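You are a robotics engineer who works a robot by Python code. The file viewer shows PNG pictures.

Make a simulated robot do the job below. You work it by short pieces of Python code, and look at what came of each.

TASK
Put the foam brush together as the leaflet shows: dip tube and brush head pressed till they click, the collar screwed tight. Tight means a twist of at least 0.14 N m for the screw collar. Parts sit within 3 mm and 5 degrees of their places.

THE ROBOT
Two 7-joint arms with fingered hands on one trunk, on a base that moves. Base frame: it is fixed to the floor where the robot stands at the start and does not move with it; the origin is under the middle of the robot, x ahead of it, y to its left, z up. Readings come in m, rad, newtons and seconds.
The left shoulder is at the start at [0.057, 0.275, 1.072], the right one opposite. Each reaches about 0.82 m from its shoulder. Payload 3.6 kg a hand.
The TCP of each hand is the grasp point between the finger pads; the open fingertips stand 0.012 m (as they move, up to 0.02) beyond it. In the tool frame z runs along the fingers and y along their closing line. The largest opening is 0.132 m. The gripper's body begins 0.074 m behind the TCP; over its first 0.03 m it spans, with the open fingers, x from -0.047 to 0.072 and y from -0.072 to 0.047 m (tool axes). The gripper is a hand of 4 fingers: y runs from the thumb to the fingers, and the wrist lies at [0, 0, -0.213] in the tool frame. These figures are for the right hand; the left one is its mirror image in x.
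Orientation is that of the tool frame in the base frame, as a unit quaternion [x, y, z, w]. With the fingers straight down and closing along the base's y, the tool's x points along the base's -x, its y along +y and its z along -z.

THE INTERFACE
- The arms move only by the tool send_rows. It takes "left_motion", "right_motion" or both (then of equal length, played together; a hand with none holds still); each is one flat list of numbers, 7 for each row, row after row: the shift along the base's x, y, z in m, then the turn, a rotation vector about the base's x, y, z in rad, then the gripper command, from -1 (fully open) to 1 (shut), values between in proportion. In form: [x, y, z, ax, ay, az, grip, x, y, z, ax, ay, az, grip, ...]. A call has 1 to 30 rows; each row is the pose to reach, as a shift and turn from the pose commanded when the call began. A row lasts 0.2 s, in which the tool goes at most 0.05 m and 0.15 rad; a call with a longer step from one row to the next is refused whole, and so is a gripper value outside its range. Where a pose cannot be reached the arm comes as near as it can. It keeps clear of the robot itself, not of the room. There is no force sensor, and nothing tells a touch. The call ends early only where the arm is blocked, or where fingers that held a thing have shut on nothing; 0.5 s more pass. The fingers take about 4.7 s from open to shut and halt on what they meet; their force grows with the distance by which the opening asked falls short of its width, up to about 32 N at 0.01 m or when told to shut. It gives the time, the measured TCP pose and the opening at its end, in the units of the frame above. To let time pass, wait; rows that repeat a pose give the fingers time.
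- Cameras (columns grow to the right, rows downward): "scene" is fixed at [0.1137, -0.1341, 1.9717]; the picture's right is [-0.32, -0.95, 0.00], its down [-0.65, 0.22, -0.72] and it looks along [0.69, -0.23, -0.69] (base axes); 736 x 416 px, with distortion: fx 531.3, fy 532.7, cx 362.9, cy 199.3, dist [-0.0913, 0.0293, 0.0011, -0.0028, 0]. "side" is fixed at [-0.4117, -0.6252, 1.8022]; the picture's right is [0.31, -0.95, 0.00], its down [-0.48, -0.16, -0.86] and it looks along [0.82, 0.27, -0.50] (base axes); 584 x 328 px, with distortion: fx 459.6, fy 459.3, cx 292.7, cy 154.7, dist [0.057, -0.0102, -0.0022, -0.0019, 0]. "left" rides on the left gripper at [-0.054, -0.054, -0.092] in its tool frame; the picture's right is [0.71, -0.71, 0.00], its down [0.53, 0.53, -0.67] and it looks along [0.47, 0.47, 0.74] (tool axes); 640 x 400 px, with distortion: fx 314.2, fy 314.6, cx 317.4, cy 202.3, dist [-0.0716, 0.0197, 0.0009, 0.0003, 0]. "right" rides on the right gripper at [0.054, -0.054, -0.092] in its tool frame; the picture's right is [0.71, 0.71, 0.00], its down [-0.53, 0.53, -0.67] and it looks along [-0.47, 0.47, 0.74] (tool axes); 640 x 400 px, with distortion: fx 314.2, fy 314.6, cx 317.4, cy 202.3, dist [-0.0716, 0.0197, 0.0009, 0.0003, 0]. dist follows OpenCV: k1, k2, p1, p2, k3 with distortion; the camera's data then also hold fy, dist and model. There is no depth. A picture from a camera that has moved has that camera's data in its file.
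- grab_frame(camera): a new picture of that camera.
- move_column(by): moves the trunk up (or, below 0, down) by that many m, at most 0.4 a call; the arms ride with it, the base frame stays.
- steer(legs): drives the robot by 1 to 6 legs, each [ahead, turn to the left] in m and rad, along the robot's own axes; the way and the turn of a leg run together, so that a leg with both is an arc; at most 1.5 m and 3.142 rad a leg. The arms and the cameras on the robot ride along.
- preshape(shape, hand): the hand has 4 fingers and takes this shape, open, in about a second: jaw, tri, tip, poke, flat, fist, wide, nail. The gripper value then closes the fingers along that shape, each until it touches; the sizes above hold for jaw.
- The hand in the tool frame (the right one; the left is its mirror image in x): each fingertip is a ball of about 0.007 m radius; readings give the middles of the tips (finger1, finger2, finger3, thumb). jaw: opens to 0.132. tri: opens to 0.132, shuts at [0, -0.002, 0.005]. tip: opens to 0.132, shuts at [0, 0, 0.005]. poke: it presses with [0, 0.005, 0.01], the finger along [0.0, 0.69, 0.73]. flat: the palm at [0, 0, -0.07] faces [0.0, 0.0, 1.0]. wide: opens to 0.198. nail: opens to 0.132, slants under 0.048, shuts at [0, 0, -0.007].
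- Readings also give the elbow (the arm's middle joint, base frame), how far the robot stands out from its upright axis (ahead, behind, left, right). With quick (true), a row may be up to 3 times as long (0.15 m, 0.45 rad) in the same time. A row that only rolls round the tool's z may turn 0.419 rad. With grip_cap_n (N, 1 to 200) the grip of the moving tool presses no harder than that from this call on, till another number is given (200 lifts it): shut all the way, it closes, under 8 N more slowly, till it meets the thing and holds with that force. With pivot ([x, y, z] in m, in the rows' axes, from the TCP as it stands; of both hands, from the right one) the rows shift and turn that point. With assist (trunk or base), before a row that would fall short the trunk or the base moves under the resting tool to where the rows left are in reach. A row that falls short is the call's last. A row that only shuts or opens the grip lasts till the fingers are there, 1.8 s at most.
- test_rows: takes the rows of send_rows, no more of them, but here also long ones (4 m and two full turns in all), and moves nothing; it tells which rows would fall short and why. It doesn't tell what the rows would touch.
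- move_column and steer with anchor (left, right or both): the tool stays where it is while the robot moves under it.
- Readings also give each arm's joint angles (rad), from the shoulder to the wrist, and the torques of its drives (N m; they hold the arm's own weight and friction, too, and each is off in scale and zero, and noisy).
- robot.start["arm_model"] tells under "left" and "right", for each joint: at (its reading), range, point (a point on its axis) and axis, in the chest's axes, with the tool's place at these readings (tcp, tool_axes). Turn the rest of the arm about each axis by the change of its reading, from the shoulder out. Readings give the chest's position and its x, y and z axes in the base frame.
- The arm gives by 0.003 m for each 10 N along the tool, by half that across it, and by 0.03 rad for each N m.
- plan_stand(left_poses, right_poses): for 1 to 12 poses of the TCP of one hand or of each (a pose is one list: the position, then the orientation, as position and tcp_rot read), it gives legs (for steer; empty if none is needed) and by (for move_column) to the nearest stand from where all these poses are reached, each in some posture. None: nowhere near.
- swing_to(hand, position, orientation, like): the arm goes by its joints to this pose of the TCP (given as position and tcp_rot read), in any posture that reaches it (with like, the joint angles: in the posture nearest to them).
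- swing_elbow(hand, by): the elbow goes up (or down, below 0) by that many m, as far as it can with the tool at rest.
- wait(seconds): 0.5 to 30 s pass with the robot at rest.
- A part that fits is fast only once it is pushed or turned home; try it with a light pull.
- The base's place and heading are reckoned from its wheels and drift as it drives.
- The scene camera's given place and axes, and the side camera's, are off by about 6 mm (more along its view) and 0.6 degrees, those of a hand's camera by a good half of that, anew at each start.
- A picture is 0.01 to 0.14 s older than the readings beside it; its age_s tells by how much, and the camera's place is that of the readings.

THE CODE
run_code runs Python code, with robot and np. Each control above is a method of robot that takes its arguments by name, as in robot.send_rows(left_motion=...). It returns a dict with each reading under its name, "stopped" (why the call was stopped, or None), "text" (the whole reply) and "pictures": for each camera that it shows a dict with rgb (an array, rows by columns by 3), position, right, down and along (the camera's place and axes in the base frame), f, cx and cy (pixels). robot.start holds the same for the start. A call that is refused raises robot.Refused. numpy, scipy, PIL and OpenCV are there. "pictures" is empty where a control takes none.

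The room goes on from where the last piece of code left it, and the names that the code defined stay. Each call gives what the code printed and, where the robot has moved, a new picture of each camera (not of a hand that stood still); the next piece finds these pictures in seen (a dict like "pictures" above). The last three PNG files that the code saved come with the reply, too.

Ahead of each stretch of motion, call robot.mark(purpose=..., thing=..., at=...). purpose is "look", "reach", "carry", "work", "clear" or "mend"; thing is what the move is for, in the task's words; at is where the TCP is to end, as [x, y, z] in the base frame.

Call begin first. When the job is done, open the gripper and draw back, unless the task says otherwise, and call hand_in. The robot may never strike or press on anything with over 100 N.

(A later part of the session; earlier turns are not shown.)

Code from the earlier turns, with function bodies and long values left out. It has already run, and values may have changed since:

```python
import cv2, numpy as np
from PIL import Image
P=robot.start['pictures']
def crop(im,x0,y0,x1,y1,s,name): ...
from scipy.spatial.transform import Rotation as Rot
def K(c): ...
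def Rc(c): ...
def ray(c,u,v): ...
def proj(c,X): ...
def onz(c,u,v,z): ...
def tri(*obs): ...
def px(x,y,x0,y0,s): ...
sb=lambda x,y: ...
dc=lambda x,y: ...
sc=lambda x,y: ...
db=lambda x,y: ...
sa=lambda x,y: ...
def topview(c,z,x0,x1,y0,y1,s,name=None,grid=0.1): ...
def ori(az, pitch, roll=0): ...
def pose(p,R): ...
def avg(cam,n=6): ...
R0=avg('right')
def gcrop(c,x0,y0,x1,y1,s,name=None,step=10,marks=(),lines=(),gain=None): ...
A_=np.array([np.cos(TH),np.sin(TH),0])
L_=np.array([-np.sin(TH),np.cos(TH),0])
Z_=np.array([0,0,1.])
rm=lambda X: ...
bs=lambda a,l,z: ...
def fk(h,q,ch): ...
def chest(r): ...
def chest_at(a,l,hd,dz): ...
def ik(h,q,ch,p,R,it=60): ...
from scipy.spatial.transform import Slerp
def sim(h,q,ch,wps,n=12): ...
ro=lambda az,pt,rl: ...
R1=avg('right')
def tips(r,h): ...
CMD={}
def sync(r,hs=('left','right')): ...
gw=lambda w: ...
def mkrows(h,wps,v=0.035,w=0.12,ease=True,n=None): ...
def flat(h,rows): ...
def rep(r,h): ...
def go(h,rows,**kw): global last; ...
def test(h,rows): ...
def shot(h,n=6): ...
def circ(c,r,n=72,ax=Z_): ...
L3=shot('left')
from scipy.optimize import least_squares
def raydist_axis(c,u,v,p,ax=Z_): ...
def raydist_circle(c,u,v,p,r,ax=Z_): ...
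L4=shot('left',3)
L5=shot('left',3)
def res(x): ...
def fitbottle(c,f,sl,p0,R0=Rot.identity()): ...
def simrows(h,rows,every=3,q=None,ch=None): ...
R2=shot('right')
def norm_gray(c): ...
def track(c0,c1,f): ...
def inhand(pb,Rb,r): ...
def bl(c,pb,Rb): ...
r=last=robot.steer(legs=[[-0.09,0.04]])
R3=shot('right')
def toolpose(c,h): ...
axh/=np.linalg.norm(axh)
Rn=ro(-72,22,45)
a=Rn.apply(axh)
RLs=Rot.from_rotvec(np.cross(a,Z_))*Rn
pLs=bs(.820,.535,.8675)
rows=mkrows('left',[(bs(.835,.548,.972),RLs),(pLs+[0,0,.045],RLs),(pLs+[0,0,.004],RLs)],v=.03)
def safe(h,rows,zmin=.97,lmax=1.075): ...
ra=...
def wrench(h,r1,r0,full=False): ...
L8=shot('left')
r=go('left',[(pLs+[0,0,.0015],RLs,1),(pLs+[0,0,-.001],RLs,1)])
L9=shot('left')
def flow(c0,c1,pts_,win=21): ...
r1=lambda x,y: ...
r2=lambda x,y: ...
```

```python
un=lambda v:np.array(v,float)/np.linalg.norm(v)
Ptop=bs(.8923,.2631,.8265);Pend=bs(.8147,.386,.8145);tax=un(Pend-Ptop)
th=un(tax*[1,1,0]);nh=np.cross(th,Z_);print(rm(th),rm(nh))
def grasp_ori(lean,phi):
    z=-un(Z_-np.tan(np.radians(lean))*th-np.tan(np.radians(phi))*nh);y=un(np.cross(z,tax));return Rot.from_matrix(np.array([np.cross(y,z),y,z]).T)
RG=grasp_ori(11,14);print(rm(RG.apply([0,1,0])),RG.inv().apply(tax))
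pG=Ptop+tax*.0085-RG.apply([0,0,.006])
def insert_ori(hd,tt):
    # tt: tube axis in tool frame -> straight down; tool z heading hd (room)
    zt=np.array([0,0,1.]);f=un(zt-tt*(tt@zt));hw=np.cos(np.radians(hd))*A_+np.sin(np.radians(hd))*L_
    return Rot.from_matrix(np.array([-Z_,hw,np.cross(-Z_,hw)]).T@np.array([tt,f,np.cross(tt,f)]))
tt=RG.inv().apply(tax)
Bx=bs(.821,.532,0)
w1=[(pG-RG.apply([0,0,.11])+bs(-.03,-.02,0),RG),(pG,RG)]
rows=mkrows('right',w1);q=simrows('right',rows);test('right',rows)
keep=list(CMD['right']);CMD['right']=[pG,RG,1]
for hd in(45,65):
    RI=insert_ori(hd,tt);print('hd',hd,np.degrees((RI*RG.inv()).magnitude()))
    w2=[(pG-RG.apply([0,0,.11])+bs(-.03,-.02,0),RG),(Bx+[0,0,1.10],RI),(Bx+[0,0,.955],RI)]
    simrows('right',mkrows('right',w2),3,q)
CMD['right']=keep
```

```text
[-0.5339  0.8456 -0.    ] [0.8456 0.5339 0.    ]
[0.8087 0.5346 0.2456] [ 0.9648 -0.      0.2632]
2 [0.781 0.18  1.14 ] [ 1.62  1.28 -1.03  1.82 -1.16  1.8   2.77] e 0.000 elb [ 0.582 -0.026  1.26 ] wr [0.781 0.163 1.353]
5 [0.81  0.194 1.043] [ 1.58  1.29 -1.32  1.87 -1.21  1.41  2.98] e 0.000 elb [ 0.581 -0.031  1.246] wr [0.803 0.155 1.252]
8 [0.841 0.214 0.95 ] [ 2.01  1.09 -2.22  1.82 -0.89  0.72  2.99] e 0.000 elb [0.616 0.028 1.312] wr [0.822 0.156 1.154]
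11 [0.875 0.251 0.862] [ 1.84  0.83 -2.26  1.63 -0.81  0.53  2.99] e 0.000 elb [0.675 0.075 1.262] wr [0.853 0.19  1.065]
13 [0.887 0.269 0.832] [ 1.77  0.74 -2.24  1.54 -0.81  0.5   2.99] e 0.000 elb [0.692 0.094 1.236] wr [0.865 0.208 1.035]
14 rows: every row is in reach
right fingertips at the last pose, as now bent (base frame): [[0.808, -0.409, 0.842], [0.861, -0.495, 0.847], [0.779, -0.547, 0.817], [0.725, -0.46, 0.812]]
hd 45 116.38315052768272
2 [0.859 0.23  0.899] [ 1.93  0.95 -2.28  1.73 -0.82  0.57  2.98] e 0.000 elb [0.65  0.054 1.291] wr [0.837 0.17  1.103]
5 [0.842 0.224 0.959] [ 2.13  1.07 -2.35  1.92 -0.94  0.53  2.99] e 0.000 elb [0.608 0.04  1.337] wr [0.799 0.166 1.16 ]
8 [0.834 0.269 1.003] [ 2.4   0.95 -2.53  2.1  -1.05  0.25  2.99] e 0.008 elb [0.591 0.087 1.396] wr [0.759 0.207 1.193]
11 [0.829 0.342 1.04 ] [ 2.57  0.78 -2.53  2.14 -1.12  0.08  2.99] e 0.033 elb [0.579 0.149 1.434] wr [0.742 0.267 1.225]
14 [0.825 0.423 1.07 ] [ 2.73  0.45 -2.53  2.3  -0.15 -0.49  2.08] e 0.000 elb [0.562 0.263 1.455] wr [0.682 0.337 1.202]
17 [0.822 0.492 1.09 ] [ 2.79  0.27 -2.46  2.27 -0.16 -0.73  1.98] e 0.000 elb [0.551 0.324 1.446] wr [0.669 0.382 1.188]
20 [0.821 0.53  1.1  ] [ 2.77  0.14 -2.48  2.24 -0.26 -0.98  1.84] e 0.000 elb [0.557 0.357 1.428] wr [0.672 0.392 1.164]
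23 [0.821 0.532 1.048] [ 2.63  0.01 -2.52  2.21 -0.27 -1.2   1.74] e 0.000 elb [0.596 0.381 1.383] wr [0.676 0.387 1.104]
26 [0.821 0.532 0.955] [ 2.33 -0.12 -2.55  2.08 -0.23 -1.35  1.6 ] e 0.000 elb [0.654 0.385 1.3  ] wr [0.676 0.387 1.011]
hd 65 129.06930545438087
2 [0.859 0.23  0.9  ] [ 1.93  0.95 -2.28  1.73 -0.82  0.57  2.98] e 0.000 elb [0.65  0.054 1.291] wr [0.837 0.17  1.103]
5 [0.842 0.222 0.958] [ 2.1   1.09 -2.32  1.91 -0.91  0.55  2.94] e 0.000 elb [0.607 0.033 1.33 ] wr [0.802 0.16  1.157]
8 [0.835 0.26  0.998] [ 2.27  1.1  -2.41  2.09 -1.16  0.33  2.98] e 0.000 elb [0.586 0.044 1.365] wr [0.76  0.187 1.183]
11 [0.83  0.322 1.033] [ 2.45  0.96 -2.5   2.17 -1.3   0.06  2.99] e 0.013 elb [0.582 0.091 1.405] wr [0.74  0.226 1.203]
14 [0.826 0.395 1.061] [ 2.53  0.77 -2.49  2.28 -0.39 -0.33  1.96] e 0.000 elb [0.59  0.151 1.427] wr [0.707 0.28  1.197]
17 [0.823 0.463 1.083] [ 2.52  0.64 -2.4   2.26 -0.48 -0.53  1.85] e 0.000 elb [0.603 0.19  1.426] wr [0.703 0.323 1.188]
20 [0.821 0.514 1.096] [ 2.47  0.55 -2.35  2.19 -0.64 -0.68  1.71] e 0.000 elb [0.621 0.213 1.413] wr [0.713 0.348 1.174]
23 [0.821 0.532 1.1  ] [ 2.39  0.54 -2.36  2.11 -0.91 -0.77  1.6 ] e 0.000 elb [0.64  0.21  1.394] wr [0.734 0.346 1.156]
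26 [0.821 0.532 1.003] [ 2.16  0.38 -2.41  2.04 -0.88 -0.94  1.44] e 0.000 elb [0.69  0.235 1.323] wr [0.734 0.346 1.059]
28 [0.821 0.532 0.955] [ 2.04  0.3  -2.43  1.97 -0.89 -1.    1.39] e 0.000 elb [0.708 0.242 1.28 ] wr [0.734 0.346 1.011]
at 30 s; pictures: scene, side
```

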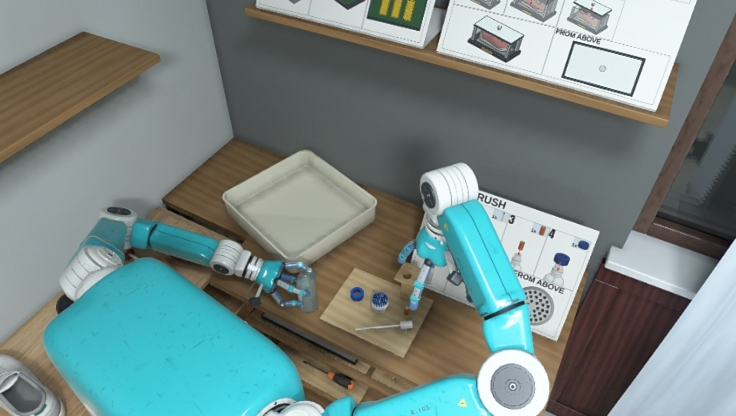

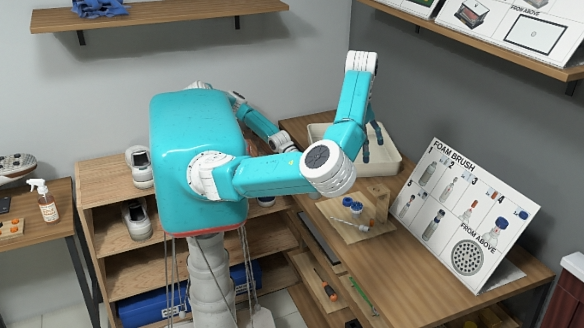

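```python
def grasp_ori(lean,phi):
    z=-un(Z_-np.tan(np.radians(lean))*th-np.tan(np.radians(phi))*nh);y=-un(np.cross(z,tax));return Rot.from_matrix(np.array([np.cross(y,z),y,z]).T)
RG=grasp_ori(11,13);tt=RG.inv().apply(tax);print(tt)
pG=Ptop+tax*.0085-RG.apply([0,0,.006])
pH=pG-RG.apply([0,0,.07])+bs(-.01,-.015,0)
rows=mkrows('right',[(pH,RG),(pG,RG)]);q=simrows('right',rows);test('right',rows)
print('camera',rm(pG+RG.apply([.054,-.054,-.092])))
for c in[(.914,.2795,.947),(.914,.2795,.937),(.945,.281,.937),(.975,.283,.92)]:
    v=RG.inv().apply(bs(*c)-pG);print(v,np.hypot(*v[:2]))
print('orange',RG.inv().apply(bs(.9238,.2945,.838)-pG))
keep=list(CMD['right']);CMD['right']=[pG,RG,1]
for hd in(45,65,80):
    RI=insert_ori(hd,tt);print('hd',hd,np.degrees((RI*RG.inv()).magnitude()))
    w2=[(pG+bs(-.03,-.02,.06),RG),(bs(.81,.30,1.05),Slerp([0,1],Rot.concatenate([RG,RI]))(.5)),(Bx+[0,0,1.10],RI),(Bx+[0,0,.955],RI)]
    simrows('right',mkrows('right',w2),3,q)
CMD['right']=keep
```

```text
[-0.9645  0.      0.2642]
2 [0.771 0.178 1.2  ] [ 1.72  1.24 -0.95  1.76 -1.15  1.97  2.37] e 0.000 elb [ 0.587 -0.013  1.282] wr [0.763 0.175 1.413]
5 [0.785 0.181 1.172] [ 1.63  1.24 -0.91  1.81 -1.22  1.89  2.02] e 0.000 elb [ 0.589 -0.02   1.262] wr [0.767 0.173 1.384]
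8 [0.8   0.186 1.132] [ 1.51  1.24 -0.89  1.87 -1.3   1.78  1.67] e 0.000 elb [ 0.591 -0.027  1.237] wr [0.775 0.169 1.343]
11 [0.817 0.195 1.082] [ 1.38  1.21 -0.89  1.89 -1.39  1.65  1.31] e 0.000 elb [ 0.594 -0.031  1.207] wr [0.788 0.167 1.291]
14 [0.835 0.205 1.024] [ 1.26  1.16 -0.91  1.88 -1.48  1.53  0.94] e 0.000 elb [ 0.6   -0.03   1.173] wr [0.805 0.166 1.231]
17 [0.853 0.219 0.96 ] [ 1.16  1.07 -0.96  1.8  -1.56  1.42  0.54] e 0.000 elb [ 0.611 -0.021  1.137] wr [0.828 0.169 1.166]
20 [0.872 0.236 0.894] [ 1.09  0.95 -1.02  1.66 -1.62  1.33  0.14] e 0.000 elb [ 0.625 -0.001  1.1  ] wr [0.854 0.177 1.098]
23 [0.887 0.269 0.832] [ 1.05  0.8  -1.09  1.53 -1.72  1.24  0.13] e 0.000 elb [0.643 0.031 1.066] wr [0.869 0.21  1.035]
24 rows: every row is in reach
right fingertips at the last pose, as now bent (base frame): [[0.779, -0.547, 0.817], [0.726, -0.46, 0.813], [0.809, -0.409, 0.843], [0.862, -0.496, 0.847]]
camera [0.9542 0.2291 0.9224]
[-0.0137 -0.0539 -0.1052] 0.05566603470817446
[-0.012  -0.0517 -0.0956] 0.05302877787641588
[ 0.0047 -0.0777 -0.0925] 0.07781052888899834
[ 0.0234 -0.0992 -0.073 ] 0.10196218088284156
orange [-0.0008 -0.0451  0.0041]
hd 45 116.99935963687842
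2 [0.857 0.249 0.891] [ 1.08  0.95 -1.03  1.73 -1.64  1.32  0.21] e 0.000 elb [ 0.623 -0.003  1.097] wr [0.839 0.19  1.095]
5 [0.834 0.256 0.958] [ 1.11  1.1  -0.97  2.05 -1.75  1.28  0.18] e 0.000 elb [ 0.599 -0.029  1.131] wr [0.773 0.201 1.155]
8 [0.816 0.275 1.014] [ 1.16  1.18 -0.91  2.27 -1.86  1.24  0.12] e 0.000 elb [ 0.586 -0.04   1.155] wr [0.717 0.215 1.193]
11 [0.81  0.301 1.051] [ 1.17  1.2  -0.88  2.41 -2.03  1.17  0.02] e 0.000 elb [ 0.583 -0.042  1.163] wr [0.68  0.227 1.203]
14 [0.813 0.378 1.075] [ 1.25  1.   -0.95  2.44 -2.32  1.21 -0.02] e 0.000 elb [ 0.634 -0.001  1.149] wr [0.665 0.284 1.195]
17 [0.818 0.484 1.094] [ 1.36  0.7  -1.09  2.34 -2.63  1.21 -0.12] e 0.000 elb [0.691 0.079 1.137] wr [0.665 0.364 1.179]
20 [0.821 0.532 1.099] [ 1.37  0.63 -1.19  2.26 -2.84  1.03 -0.28] e 0.000 elb [0.7   0.099 1.132] wr [0.676 0.387 1.155]
23 [0.821 0.532 1.005] [ 0.33 -0.1  -0.57  2.15 -2.85  1.14 -1.68] e 0.005 elb [0.511 0.26  0.86 ] wr [0.68  0.382 1.061]
25 [0.821 0.532 0.955] [ 0.07 -0.29 -0.52  2.08 -2.84  1.05 -2.04] e 0.000 elb [0.442 0.316 0.856] wr [0.676 0.387 1.011]
hd 65 129.74322648138985
2 [0.857 0.249 0.891] [ 1.08  0.95 -1.03  1.73 -1.64  1.32  0.21] e 0.000 elb [ 0.623 -0.003  1.097] wr [0.839 0.19  1.095]
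5 [0.835 0.254 0.953] [ 1.08  1.11 -0.95  2.02 -1.71  1.25  0.11] e 0.000 elb [ 0.595 -0.032  1.126] wr [0.779 0.19  1.148]
8 [0.819 0.27  1.005] [ 1.08  1.21 -0.87  2.21 -1.76  1.15 -0.02] e 0.000 elb [ 0.573 -0.048  1.145] wr [0.731 0.192 1.182]
11 [0.81  0.293 1.042] [ 1.06  1.26 -0.81  2.33 -1.83  1.02 -0.2 ] e 0.000 elb [ 0.559 -0.056  1.152] wr [0.7   0.193 1.195]
14 [0.811 0.339 1.066] [ 1.07  1.19 -0.81  2.37 -1.98  0.9  -0.37] e 0.000 elb [ 0.576 -0.046  1.14 ] wr [0.691 0.215 1.19 ]
17 [0.816 0.433 1.086] [ 1.15  0.92 -0.9   2.32 -2.23  0.88 -0.47] e 0.000 elb [0.637 0.008 1.115] wr [0.698 0.283 1.181]
20 [0.82  0.515 1.098] [ 1.23  0.73 -1.    2.19 -2.37  0.73 -0.68] e 0.000 elb [0.677 0.061 1.106] wr [0.719 0.341 1.167]
23 [0.821 0.532 1.082] [ 1.22  0.71 -1.09  2.12 -2.4   0.53 -0.87] e 0.000 elb [0.677 0.065 1.1  ] wr [0.734 0.346 1.138]
26 [0.821 0.532 0.971] [ 0.98  0.63 -1.18  2.01 -2.62  0.4  -0.95] e 0.000 elb [0.649 0.069 1.022] wr [0.734 0.346 1.027]
27 [0.821 0.532 0.955] [ 0.95  0.62 -1.19  1.98 -2.64  0.37 -0.97] e 0.000 elb [0.644 0.071 1.012] wr [0.734 0.346 1.011]
hd 80 139.9279540784507
2 [0.857 0.249 0.892] [ 1.08  0.96 -1.03  1.74 -1.64  1.32  0.21] e 0.000 elb [ 0.622 -0.003  1.098] wr [0.838 0.19  1.096]
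5 [0.836 0.254 0.952] [ 1.06  1.11 -0.93  2.   -1.67  1.23  0.06] e 0.000 elb [ 0.591 -0.034  1.123] wr [0.782 0.182 1.145]
8 [0.82  0.268 1.002] [ 1.04  1.22 -0.84  2.17 -1.68  1.1  -0.14] e 0.000 elb [ 0.566 -0.052  1.139] wr [0.739 0.177 1.176]
11 [0.811 0.289 1.038] [ 0.99  1.27 -0.76  2.26 -1.68  0.95 -0.39] e 0.000 elb [ 0.549 -0.061  1.143] wr [0.715 0.172 1.188]
14 [0.811 0.324 1.062] [ 0.96  1.23 -0.73  2.28 -1.69  0.8  -0.69] e 0.000 elb [ 0.555 -0.057  1.131] wr [0.712 0.18  1.184]
17 [0.815 0.407 1.081] [ 1.05  1.01 -0.8   2.23 -1.82  0.74 -0.87] e 0.000 elb [ 0.609 -0.016  1.105] wr [0.726 0.239 1.176]
20 [0.819 0.495 1.095] [ 1.15  0.78 -0.9   2.09 -1.85  0.63 -1.17] e 0.000 elb [0.66  0.042 1.092] wr [0.753 0.305 1.167]
23 [0.821 0.532 1.1  ] [ 1.18  0.68 -0.95  1.94 -1.53  0.53 -1.79] e 0.000 elb [0.677 0.07  1.089] wr [0.785 0.33  1.156]
26 [0.821 0.532 1.005] [ 1.01  0.62 -1.03  1.88 -1.53  0.46 -2.03] e 0.000 elb [0.656 0.073 1.03 ] wr [0.785 0.33  1.061]
28 [0.821 0.532 0.955] [ 0.91  0.58 -1.05  1.81 -1.48  0.44 -2.21] e 0.000 elb [0.641 0.079 0.999] wr [0.785 0.33  1.011]
at 30 s; pictures: scene, side
```

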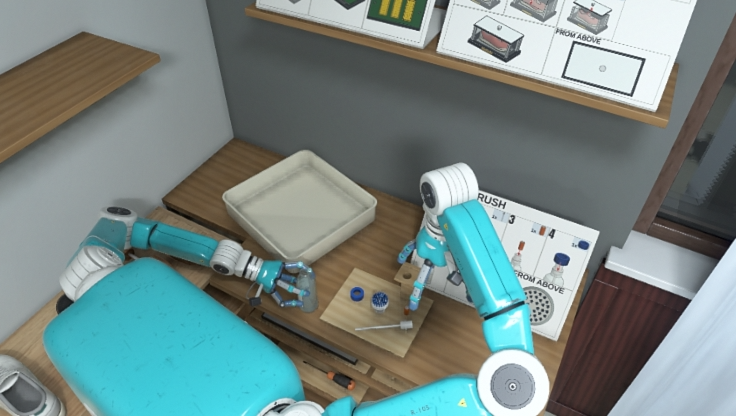

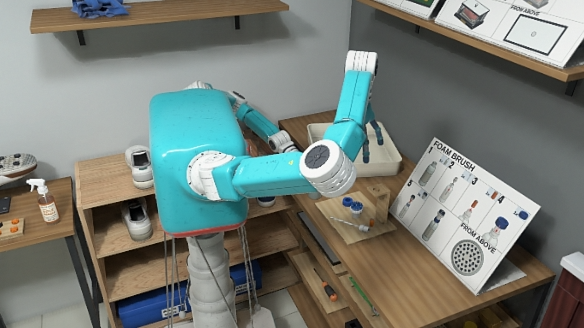

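```python
s2=np.sqrt(.5)
def nomcam(h):
    sx=1 if h=='right' else -1
    al=un([-.4733*sx,.4733,.743]);rt=np.array([s2,s2*sx,0]);return np.array([.054*sx,-.054,-.092]),Rot.from_matrix(np.array([rt,np.cross(al,rt),al]).T)
HE={h:nomcam(h) for h in('left','right')}
def mkcam(h,p,R,rgb=None,he=None):
    t,Rt=he or HE[h];M=(R*Rt).as_matrix();c={k:P[h][k] for k in('f','fy','cx','cy','dist')}
    c.update(position=np.array(p)+R.apply(t),right=M[:,0],down=M[:,1],along=M[:,2],rgb=rgb);return c
def tile(items,name,s=8,hw=26):
    ims=[gcrop(c,int(max(0,u-hw)),int(max(0,v-hw)),int(max(0,u-hw))+2*hw,int(max(0,v-hw))+2*hw,s,None,10,marks=[(u,v)]) for c,u,v in items]
    n=4
    while len(ims)%n: ims.append(np.zeros_like(ims[0]))
    Image.fromarray(np.vstack([np.hstack(ims[i:i+n]) for i in range(0,len(ims),n)])).save(name)
tile([(L3,130,51),(L3,503,48),(L3,196,287),(L3,437,286),(L4,145,62),(L4,480,67),(L4,201,283),(L4,433,283),(L5,201,97),(L5,414,116),(L5,221,263),(L5,411,261),(L3,118,133),(L4,106,130),(L5,140,137),(L5,200,330)],'a.png',8,22)
```

```text
at 30 s; pictures: a.png
```

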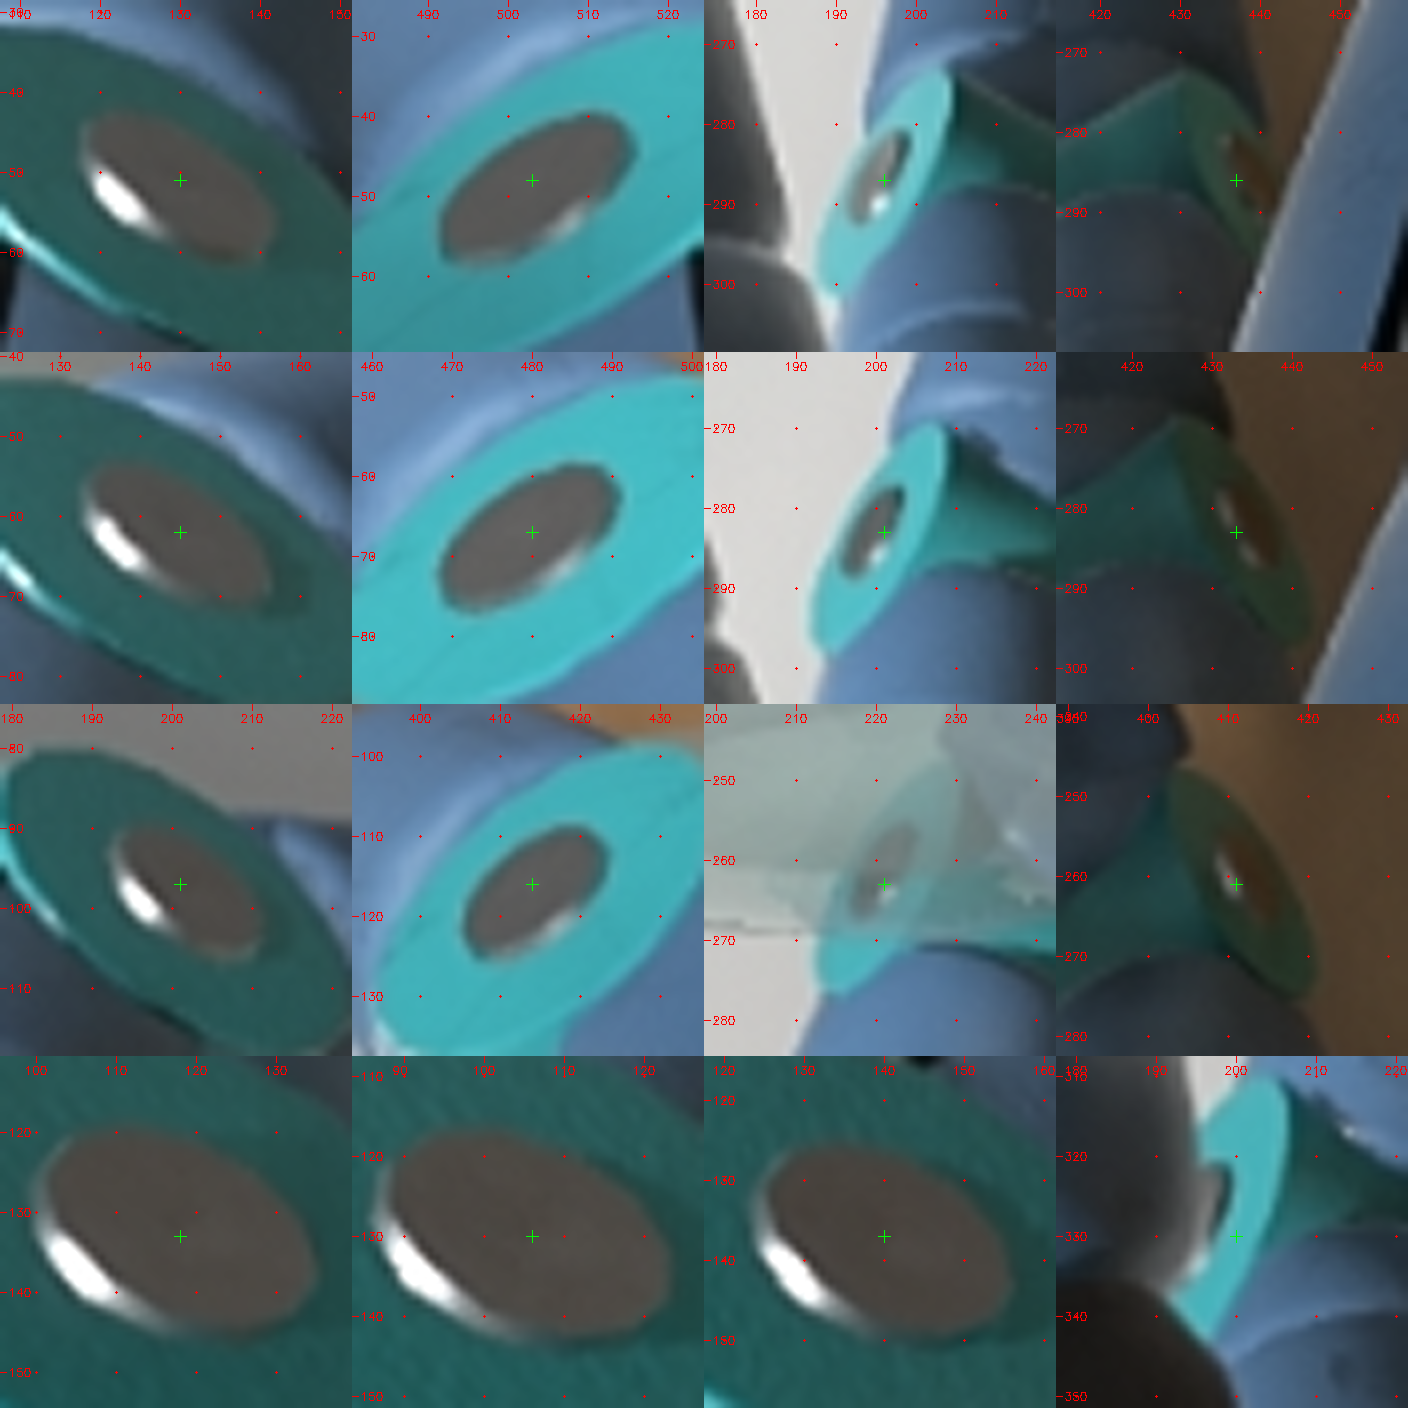

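```python
tile([(R3,130,55),(R3,500,58),(R3,195,289),(R3,437,289),(R0,130,55),(R0,500,58),(R0,195,289),(R0,437,289)],'a.png',9,20)
def hubs(h,r,w,z):
    return np.array([[-r,-w,z],[-w,-r,z],[-w,r,z],[r,-w,z]]) if h=='left' else np.array([[w,-r,z],[r,-w,z],[-r,-w,z],[w,r,z]])
HL=[[(129.6,51.8),(503.5,49),(195.3,286.7),(438.4,285.6)],[(144.7,62.6),(479.7,67.8),(199.6,283),(434.3,282)],[(201.6,98),(414.4,117),(220.8,261.5),(412.5,261)]]
I_=Rot.identity()
def hecam(h,x): 
    t,R=nomcam(h);return (t+x[:3],Rot.from_rotvec(x[3:6])*R)
def res(x):
    c=mkcam('left',np.zeros(3),I_,he=hecam('left',x));o=[]
    for i in range(3):o+=list(((proj(c,hubs('left',x[7+2*i],x[6],x[8+2*i]))-HL[i])/(.3 if i<2 else 6)).ravel())
    return o+list(x[:3]/.002)+list(x[3:6]/.005)
s=least_squares(res,[0]*6+[.008,.07,-.01,.06,-.01,.045,-.005],x_scale=.001);print(s.x*1e3,s.fun.round(1))
c=mkcam('left',np.zeros(3),I_,he=hecam('left',s.x))
for uv in[(117,133),(105,130),(140,137.5)]:
    o,d=ray(c,*uv);print('mid hub',o+d*(-.009-o[1])/d[1])
for uv in[(68,297),(69,301),(86,291),(140,365)]:
    o,d=ray(c,*uv);print('prox screw',o+d*(-.008-o[1])/d[1])
```

```text
[  0.6964  -0.6789   0.      -1.5017  -1.3667   2.0364   7.2468  70.4764 -13.8704  65.4312 -14.1534  48.2375 -12.1808] [-5.  -3.5 -7.   2.9 -4.2 -1.9  0.8  2.5  7.3 10.3  9.6 -9.4 -0.  -2.5 -4.4  1.5  1.1  1.6  1.2 -1.7  0.2  0.1 -0.4  0.2  0.3 -0.3  0.  -0.3 -0.3  0.4]
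mid hub [-0.0597 -0.009  -0.0422]
mid hub [-0.0614 -0.009  -0.0432]
mid hub [-0.0563 -0.009  -0.0398]
prox screw [-0.0515 -0.008  -0.0718]
prox screw [-0.0511 -0.008  -0.0722]
prox screw [-0.05   -0.008  -0.0702]
prox screw [-0.0398 -0.008  -0.0767]
at 30 s; pictures: a.png
```

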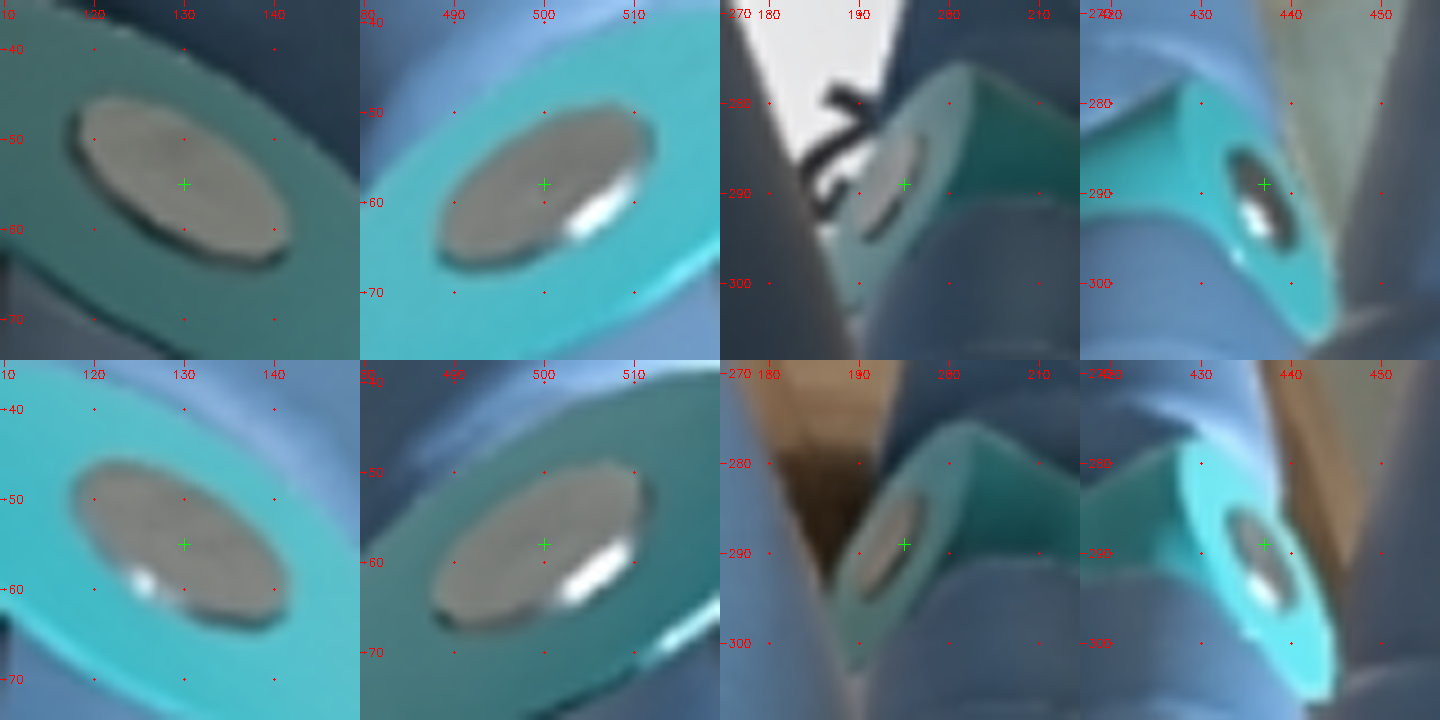

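```python
RG=grasp_ori(11,15);tt=RG.inv().apply(tax)
pG=Ptop+tax*.0085-RG.apply([0,0,.006])
feat={'ptop':Ptop,'pend':Pend,'orange':bs(.9238,.2945,.838),'collar':bs(.9087,.4338,.8274),'nr':bs(.805,.246,.812),'nl':bs(.802,.486,.812),'mouth':bs(.821,.532,.94),'plate':bs(.914,.2795,.947)}
for off in[(-.03,-.05,.14),(-.04,-.06,.11),(-.02,-.06,.12),(-.02,-.035,.045),(0,0,0)]:
    c=mkcam('right',pG+bs(*off),RG);print(off,{k:proj(c,v)[0].round().tolist() for k,v in feat.items()})
def handpts(shape,r):
    o=[]
    for k,dv in enumerate([(1,0),(0,1),(-1,0),(0,-1)]):
        if shape=='tip' and k in(0,2): ch=[(.096,-.006,.007),(.085,-.021,.008),(.066,-.047,.010),(.038,-.085,.012)]
        else:
            f=lambda a:np.interp(r,[.007,.016,.038,.062,.073],a)
            ch=[(r,.005,.007),(f([.021,.029,.048,.065,.0705]),f([-.008,-.009,-.012,-.014,-.014]),.008),(f([.041,.046,.056,.061,.06]),f([-.035,-.036,-.04,-.043,-.042]),.012 if k==3 else .010),(.036,-.085,.012)]
        ch.append((.032,-.105,.012))
        for a,b in zip(ch[:-1],ch[1:]):
            for s_ in np.linspace(0,1,6):
                v=np.array(a)*(1-s_)+np.array(b)*s_;o.append([v[0]*dv[0],v[0]*dv[1],v[1],v[2]])
    for z in np.arange(-.11,-.19,-.015):o.append([0,0,z,.04])
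    o.append([0,0,-.213,.062])
    for s_ in np.linspace(0,1,5):o.append([.03+.03*s_,-.03-.03*s_,-.10,.01+.012*(s_>.9)])
    return np.array(o)
BOX={'plate':((.914,.2795,.936),(.975,.332,.947)),'post':((.962,.2795,.81),(.975,.332,.947)),'tray':((.885,.60,.8),(1.1,.9,.885))}
CYL={'orange':[(.9238,.2945),.0068,.81,.838],'brush':[(.899,.358),.022,.81,.862],'bottle':[(.821,.532),.0245,.80,.912],'collar':[(.908,.432),.018,.81,.829]}
def clear(rows,shape,r,skip=()):
    H=handpts(shape,r);best={}
    for i,(p,R,g) in enumerate(rows):
        X=(p+R.apply(H[:,:3]))@np.array([A_,L_,Z_]).T
        for k,(lo,hi) in BOX.items():
            d=np.linalg.norm(np.maximum(np.maximum(lo-X,X-hi),0),axis=1)-H[:,3]
            best[k]=min(best.get(k,(9,)),(round(float(d.min())*1e3,1),i,int(d.argmin())))
        for k,(c,rr,z0,z1) in CYL.items():
            d=np.hypot(np.maximum(np.linalg.norm(X[:,:2]-c,axis=1)-rr,0),np.maximum(np.maximum(z0-X[:,2],X[:,2]-z1),0))-H[:,3]
            best[k]=min(best.get(k,(9e9,)),(round(float(d.min())*1e3,1),i,int(d.argmin())))
        for k in BOX:
            if best[k]==(9,):best.pop(k)
    print({k:v for k,v in best.items() if k not in skip})
def clear(rows,shape,r):
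    H=handpts(shape,r);best={}
    for i,(p,R,g) in enumerate(rows):
        X=(p+R.apply(H[:,:3]))@np.array([A_,L_,Z_]).T;ds={}
        for k,(lo,hi) in BOX.items(): ds[k]=np.linalg.norm(np.maximum(np.maximum(lo-X,X-hi),0),axis=1)
        for k,(c,rr,z0,z1) in CYL.items(): ds[k]=np.hypot(np.maximum(np.linalg.norm(X[:,:2]-c,axis=1)-rr,0),np.maximum(np.maximum(z0-X[:,2],X[:,2]-z1),0))
        for k,d in ds.items():
            d=d-H[:,3];best[k]=min(best.get(k,(9e9,)),(round(float(d.min())*1e3,1),i,int(d.argmin())))
    print('clear mm',{k:v for k,v in best.items() if v[0]<60})
BOX['board']=((.803,.247,.8),(.994,.488,.812));BOX['table']=((.757,-.1,.7),(1.3,1.,.803))
rows=mkrows('right',[(pG+bs(-.025,-.06,.12),RG),(pG+bs(-.014,-.026,.04),RG),(pG,RG)],v=.01)
clear(rows,'tip',.02)
```

```text
(-0.03, -0.05, 0.14) {'ptop': [314.0, 35.0], 'pend': [218.0, 131.0], 'orange': [258.0, -6.0], 'collar': [133.0, 42.0], 'nr': [353.0, 137.0], 'nl': [153.0, 143.0], 'mouth': [11.0, 189.0], 'plate': [176.0, 37.0]}
(-0.04, -0.06, 0.11) {'ptop': [282.0, 29.0], 'pend': [188.0, 135.0], 'orange': [217.0, -17.0], 'collar': [92.0, 39.0], 'nr': [331.0, 141.0], 'nl': [124.0, 147.0], 'mouth': [-41.0, 198.0], 'plate': [86.0, 27.0]}
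(-0.02, -0.06, 0.12) {'ptop': [294.0, 57.0], 'pend': [202.0, 149.0], 'orange': [235.0, 17.0], 'collar': [113.0, 61.0], 'nr': [338.0, 157.0], 'nl': [138.0, 159.0], 'mouth': [-10.0, 210.0], 'plate': [134.0, 77.0]}
(-0.02, -0.035, 0.045) {'ptop': [284.0, 87.0], 'pend': [173.0, 192.0], 'orange': [197.0, 31.0], 'collar': [51.0, 85.0], 'nr': [344.0, 212.0], 'nl': [101.0, 197.0], 'mouth': [-114.0, 280.0], 'plate': [-63.0, 182.0]}
(0, 0, 0) {'ptop': [333.0, 171.0], 'pend': [181.0, 256.0], 'orange': [220.0, 105.0], 'collar': [36.0, 141.0], 'nr': [389.0, 295.0], 'nl': [99.0, 249.0], 'mouth': [-176.0, 380.0], 'plate': [-1121.0, 1377.0]}
clear mm {'plate': (11.0, 43, 91), 'post': (28.8, 43, 83), 'board': (2.5, 43, 24), 'table': (10.6, 43, 0), 'orange': (5.7, 43, 76), 'brush': (39.9, 43, 52)}
at 30 s; pictures: none, as the robot has not moved
```

```python
R3['cmd']=(CMD['right'][0].copy(),CMD['right'][1]);R3b=shot('right')
robot.mark(purpose='reach',thing='dip tube',at=list(pG))
r=last=robot.preshape(shape='tip',hand='right');print(r['right_fingertips'],r['right_width']);rep(r,'right')
rows=mkrows('right',[(pG+bs(-.018,-.055,.115),RG,gw(.028))]);clear(rows,'tip',.05)
LOG=[]
if safe('right',rows):
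    r=go('right',rows);print(r['right_fingertips'])
def shot(h,n=6):
    c=avg(h,n);c['r']={k:v for k,v in last.items() if k not in('pictures','text')};c['cmd']=(CMD[h][0].copy(),CMD[h][1]);c['h']=h;LOG.append(c);return c
R4=shot('right');gcrop(R4,60,0,460,260,4,'a.png',20);
```

```text
[[0.0937, -0.0005, -0.0069], [0.0004, 0.0714, 0.0049], [-0.0936, -0.0002, -0.0073], [0.0002, -0.0731, 0.0048]] 0.1317
right t 30.8 stop None pos [0.7617 0.1782 1.2136] err mm [-0.4  0.9  2.9] rot err [0. 0. 0.] w 0.1317 
   q [1.777, 1.243, -0.983, 1.738, -1.093, 2.011, 2.616] elbow [ 0.587 -0.008  1.292] chest [0.409 0.502 1.149]
clear mm {'plate': (31.9, 21, 72), 'post': (57.9, 21, 72)}
elbow zmin 1.127 lmax -0.011 lmin -0.033 err 0.0002
right t 36.5 stop None pos [0.8679 0.2129 0.9502] err mm [-1.2 -0.6  3.7] rot err [ 0.11 -0.02 -0.1 ] w 0.0282 
   q [1.243, 1.112, -1.119, 1.73, -1.449, 1.272, 0.115] elbow [ 0.611 -0.027  1.157] chest [0.409 0.501 1.147]
  !! ["right joints allow a turn about the tool's z of: [2.967, -2.967]"]
[[0.0965, -0.0008, -0.0095], [-0.0004, 0.0205, 0.0049], [-0.0948, 0.0, -0.0082], [-0.0005, -0.0212, 0.0051]]
at 36 s; pictures: scene, right, side, a.png
```

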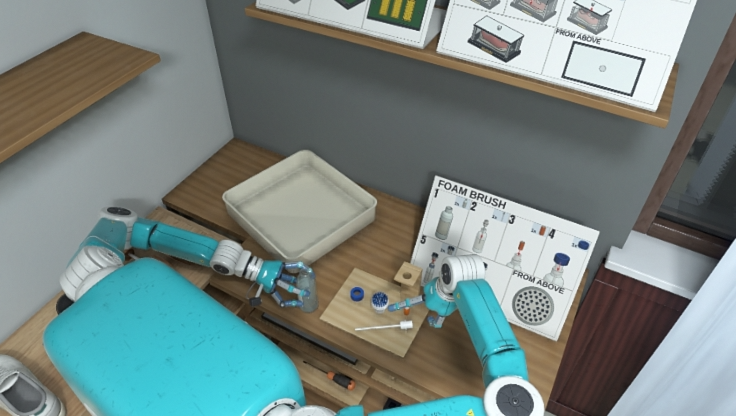

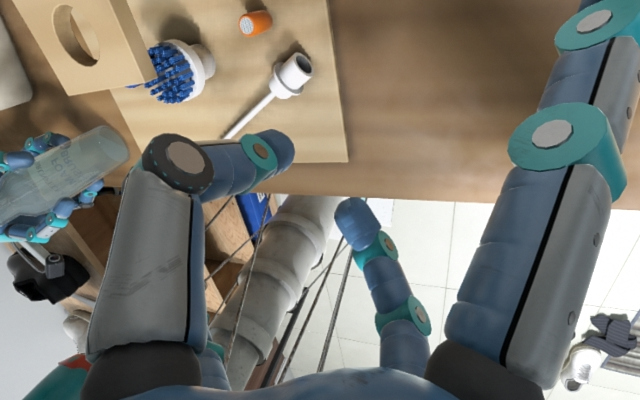

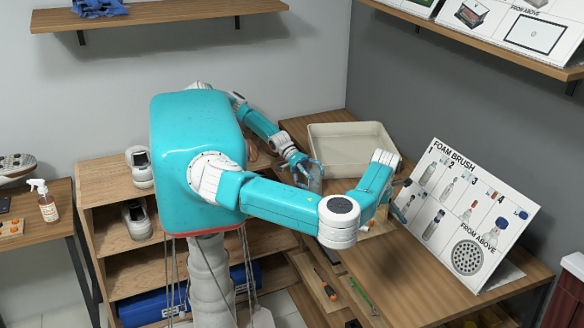

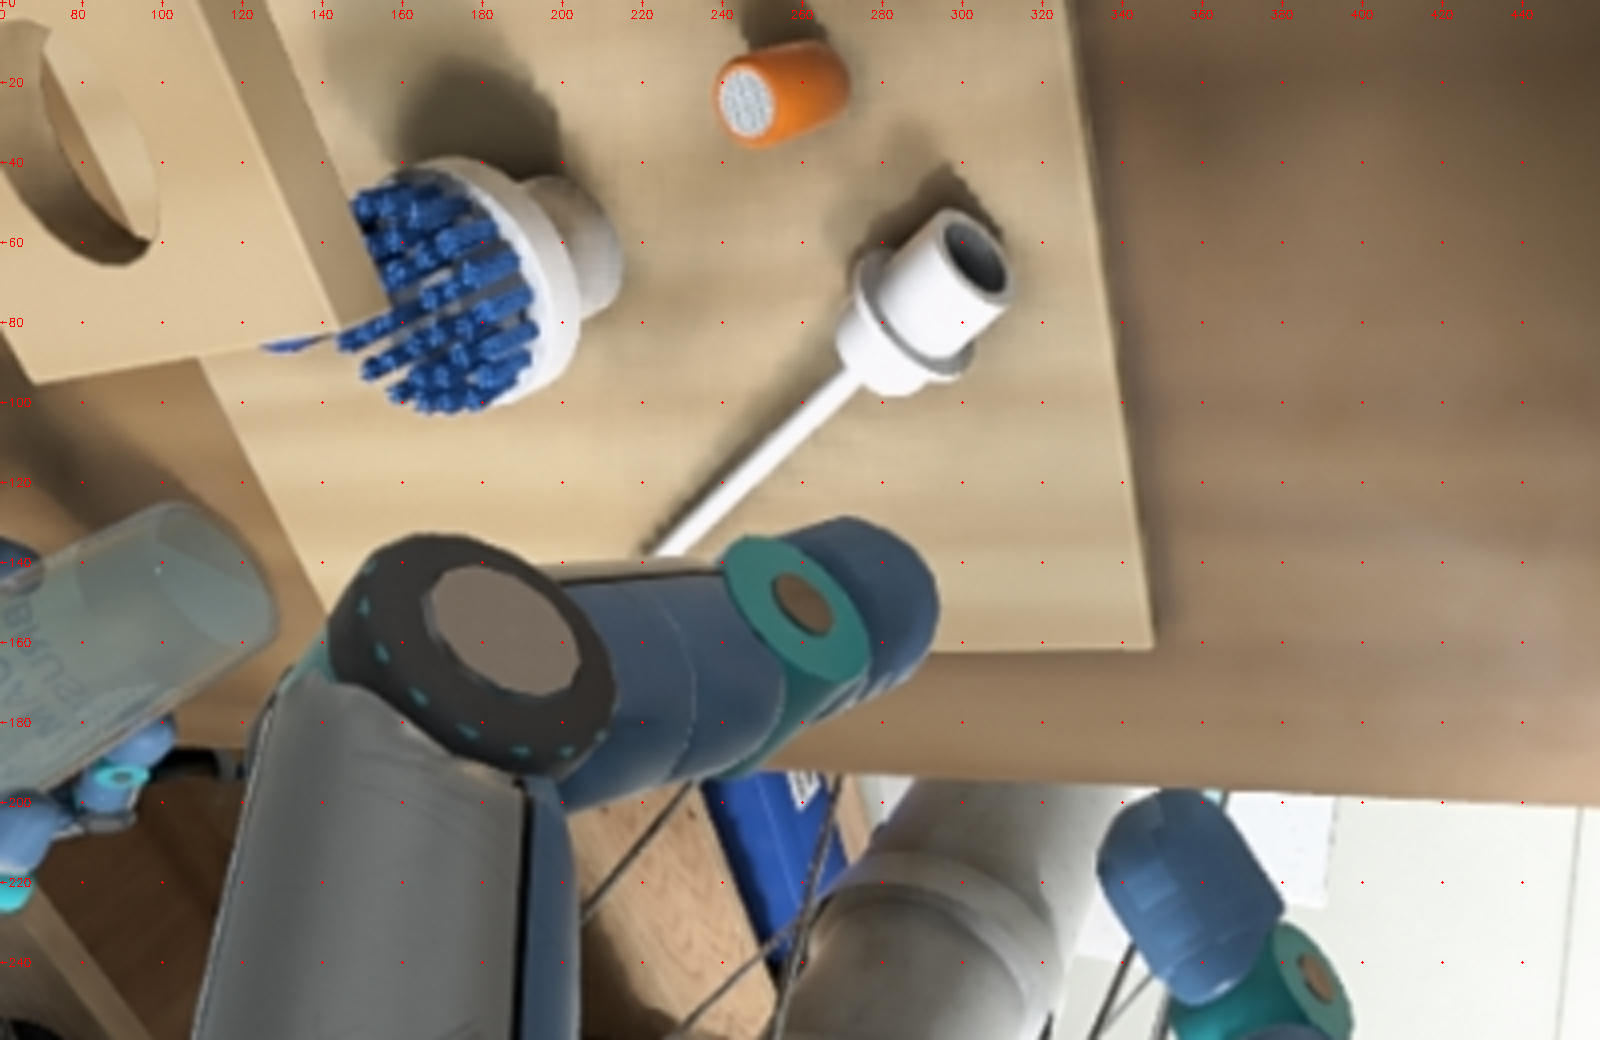

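```python
r4=lambda x,y:(R4,)+px(x,y,60,0,4)
r3=lambda x,y:(R3,)+px(x,y,262,95,10)
for k,v in {'plate near-right':(r3(458,758),r4(340,331)),'plate near-left':(r3(740,922),r4(35,384)),'pump top':(r3(472,182),r4(976,258)),'orange':(r3(506,452),r4(746,101)),'board nr':((R3,)+px(371,297,260,0,5),r4(1153,647))}.items():
    X,e=tri(*v);print(k,rm(X),e)
ERR=[]
def logerr(c):
    h=c['h'];t,Rt=nomcam(h);R=Rot.from_matrix(Rc(c))*Rt.inv();p=c['position']-R.apply(t)
    P_,_,T=fk(h,c['r'][h+'_joint angles'],chest(c['r']))
    print('pic',(rm(p-c['cmd'][0])*1e3).round(1),rm(np.degrees((R*c['cmd'][1].inv()).as_rotvec())).round(2),'read',(rm(c['r'][h+'_position']-c['cmd'][0])*1e3).round(1),'fk',(rm(P_[7]-c['cmd'][0])*1e3).round(1))
R3['h']='right';logerr(R3);logerr(R4)
rows=mkrows('right',[(pG+bs(-.014,-.026,.04),RG)],v=.02);clear(rows,'tip',.021)
r=go('right',rows);R5=shot('right');logerr(R5);gcrop(R5,100,0,420,240,5,'a.png',20);
```

```text
plate near-right [0.9143 0.2791 0.9466] [0.0012, 0.0012]
plate near-left [0.9129 0.3299 0.9458] [0.0012, 0.0012]
pump top [0.8906 0.2598 0.83  ] [0.0017, 0.0017]
orange [0.9213 0.2906 0.8412] [0.0021, 0.0021]
board nr [0.8045 0.2418 0.8119] [0.0015, 0.0015]
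pic [-0.8 -0.4  2. ] [-0.19  0.09  0.04] read [0. 0. 0.] fk [-1.1  0.6  3.4]
pic [-0.  -1.7  3.4] [ 0.08 -0.21 -0.02] read [-1.2 -0.6  3.7] fk [-2.1 -1.1  3.8]
clear mm {'plate': (15.5, 5, 83), 'post': (46.7, 6, 83), 'board': (44.2, 6, 24), 'table': (50.6, 6, 0), 'orange': (49.3, 6, 72)}
right t 38.4 stop None pos [0.8711 0.2423 0.8748] err mm [-2.  -0.2  3.3] rot err [ 0.11 -0.02 -0.1 ] w 0.0282 
   q [1.159, 0.986, -1.189, 1.689, -1.588, 1.159, 0.162] elbow [ 0.626 -0.006  1.117] chest [0.409 0.501 1.147]
  !! ["right joints allow a turn about the tool's z of: [2.793, -3.142]"]
pic [-0.3 -0.2  3.5] [-0.   -0.31 -0.1 ] read [-2.  -0.2  3.3] fk [-2.   0.6  4.2]
at 38 s; pictures: scene, right, side, a.png
```

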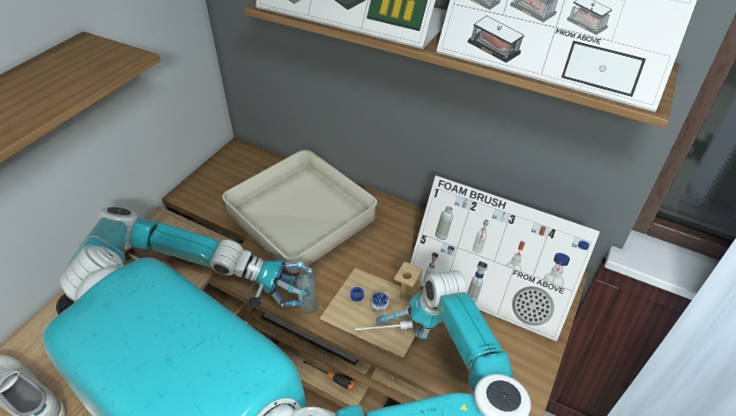

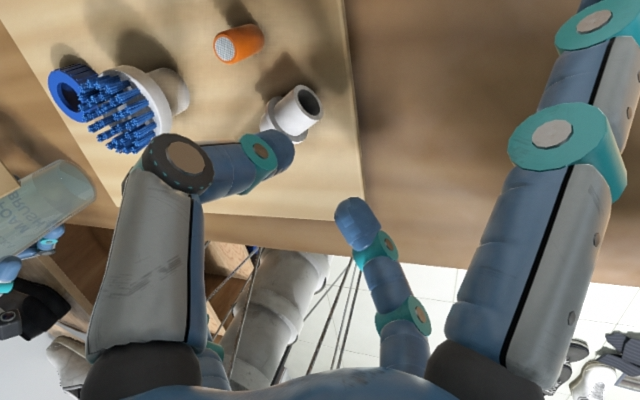

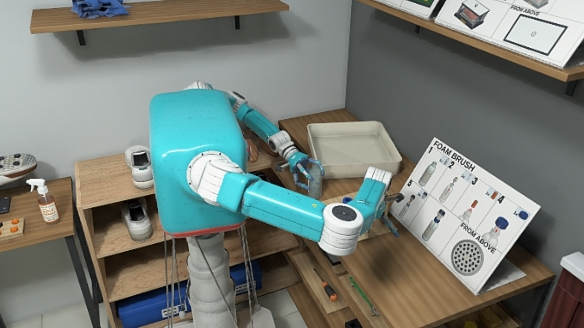

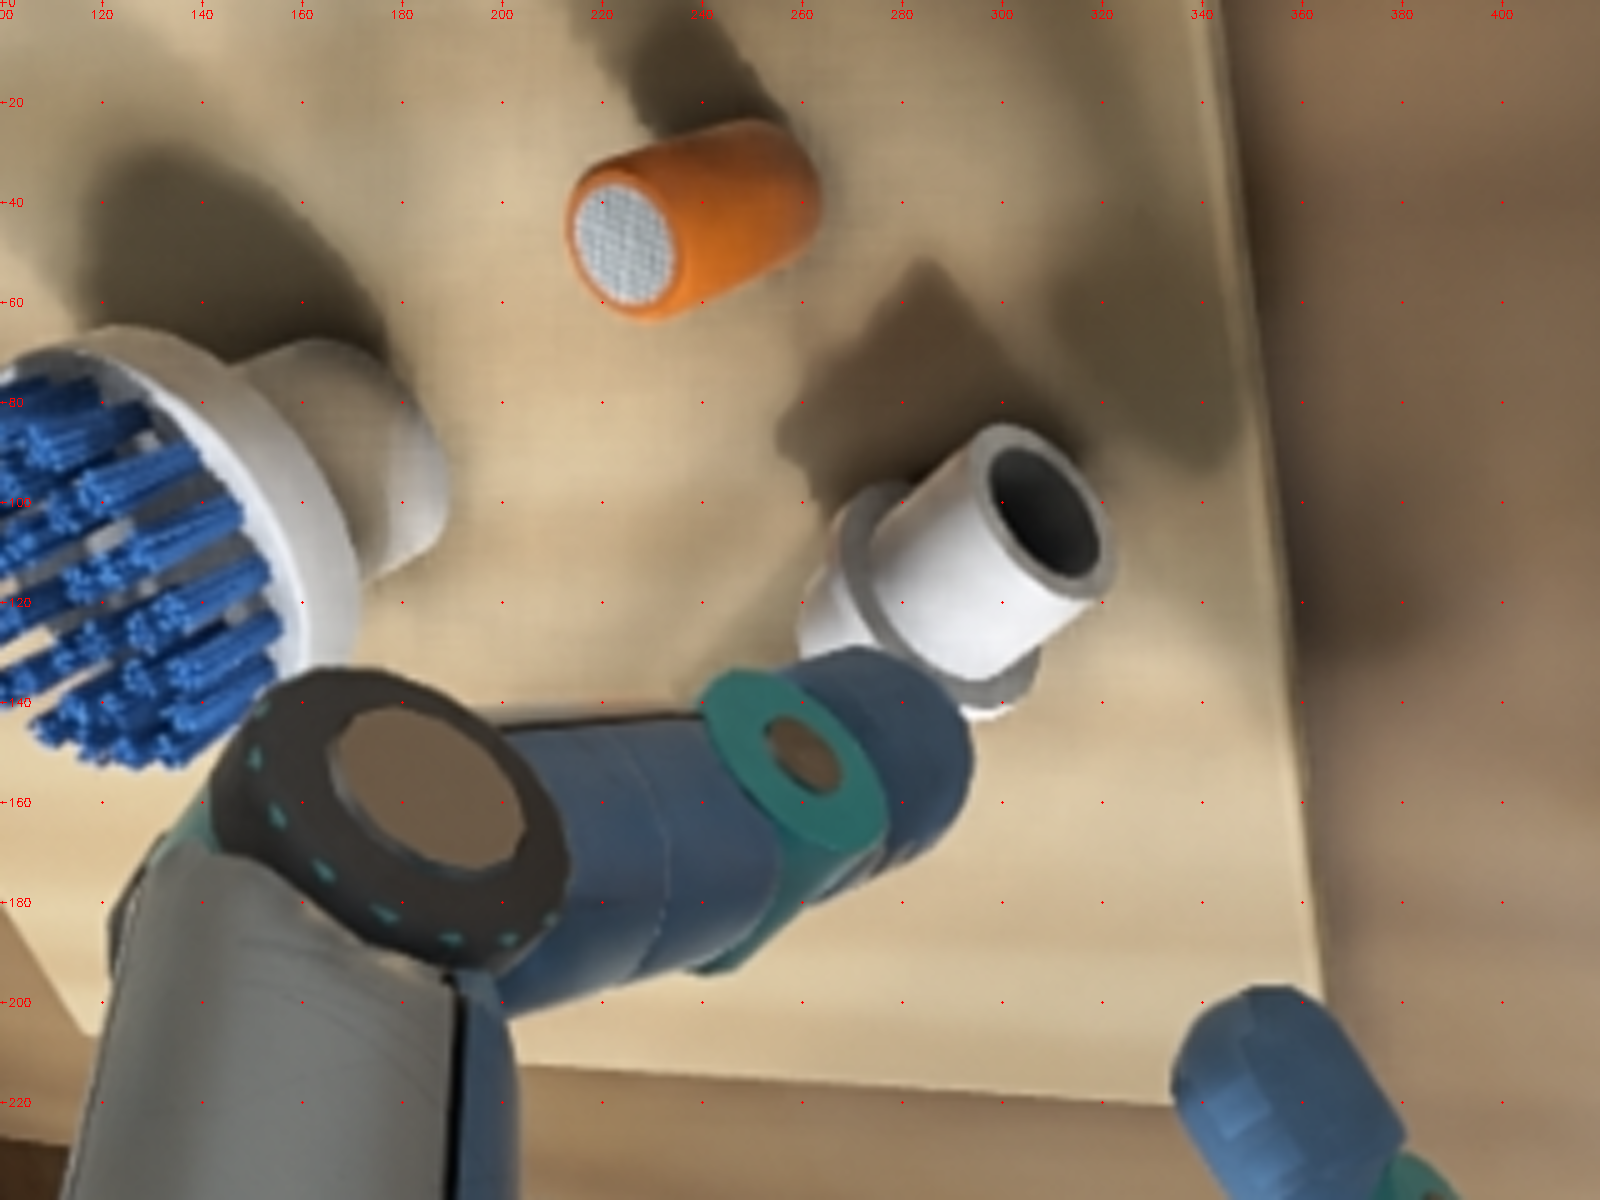

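```python
off=bs(-.001,-.0004,.0032)
CMD['right'][0]=CMD['right'][0]+off
for c in(R3,R4,R5):c['cmd']=(c['cmd'][0]+off,c['cmd'][1])
r5=lambda x,y:(R5,)+px(x,y,100,0,5)
l9=lambda x,y:(L9,)+px(x,y,130,0,5)
OBS={'pnr':[r1(502,773),r2(492,645),r3(458,758),r4(340,331),l9(54,256)],
'pnl':[r1(738,913),r2(717,803),r3(740,922),r4(35,384),l9(76,411)],
'pfl':[r1(497,1114),r2(499,1022),r3(497,1163)],
'hole':[r1(533,925),r2(529,812),r3(513,935)],
'bfl':[r1(836,991),r2(861,1010),r3(1044,1101)],
'tend':[r1(1157,265),r2(1145,232),r3(1322,231)],
'ptop':[r1(430,243),r2(436,203),r3(474,182),r4(976,258),r5(1044,511)],
'otop':[r1(452,478),r2(460,437),r3(506,452),r4(746,101),r5(625,244)],
'ctop':[r1(964,724),r2(975,708),r3(1143,768)],
'bnr':[(R3,)+px(371,297,260,0,5),r4(1153,647)],
'bnl':[(R3,)+px(882,714,260,0,5),r5(88,1035),l9(1378,171)]}
tile([(R1,394,45),(R2,382,26),(R2,482,110),(R5,260,150),(R5,389,245),(R5,420,315),(R5,593,20),(R5,552,133)]+[o for o in OBS['bnr']+OBS['bnl']]+OBS['pnr'][2:],'a.png',8,20)
```

```text
at 38 s; pictures: a.png
```

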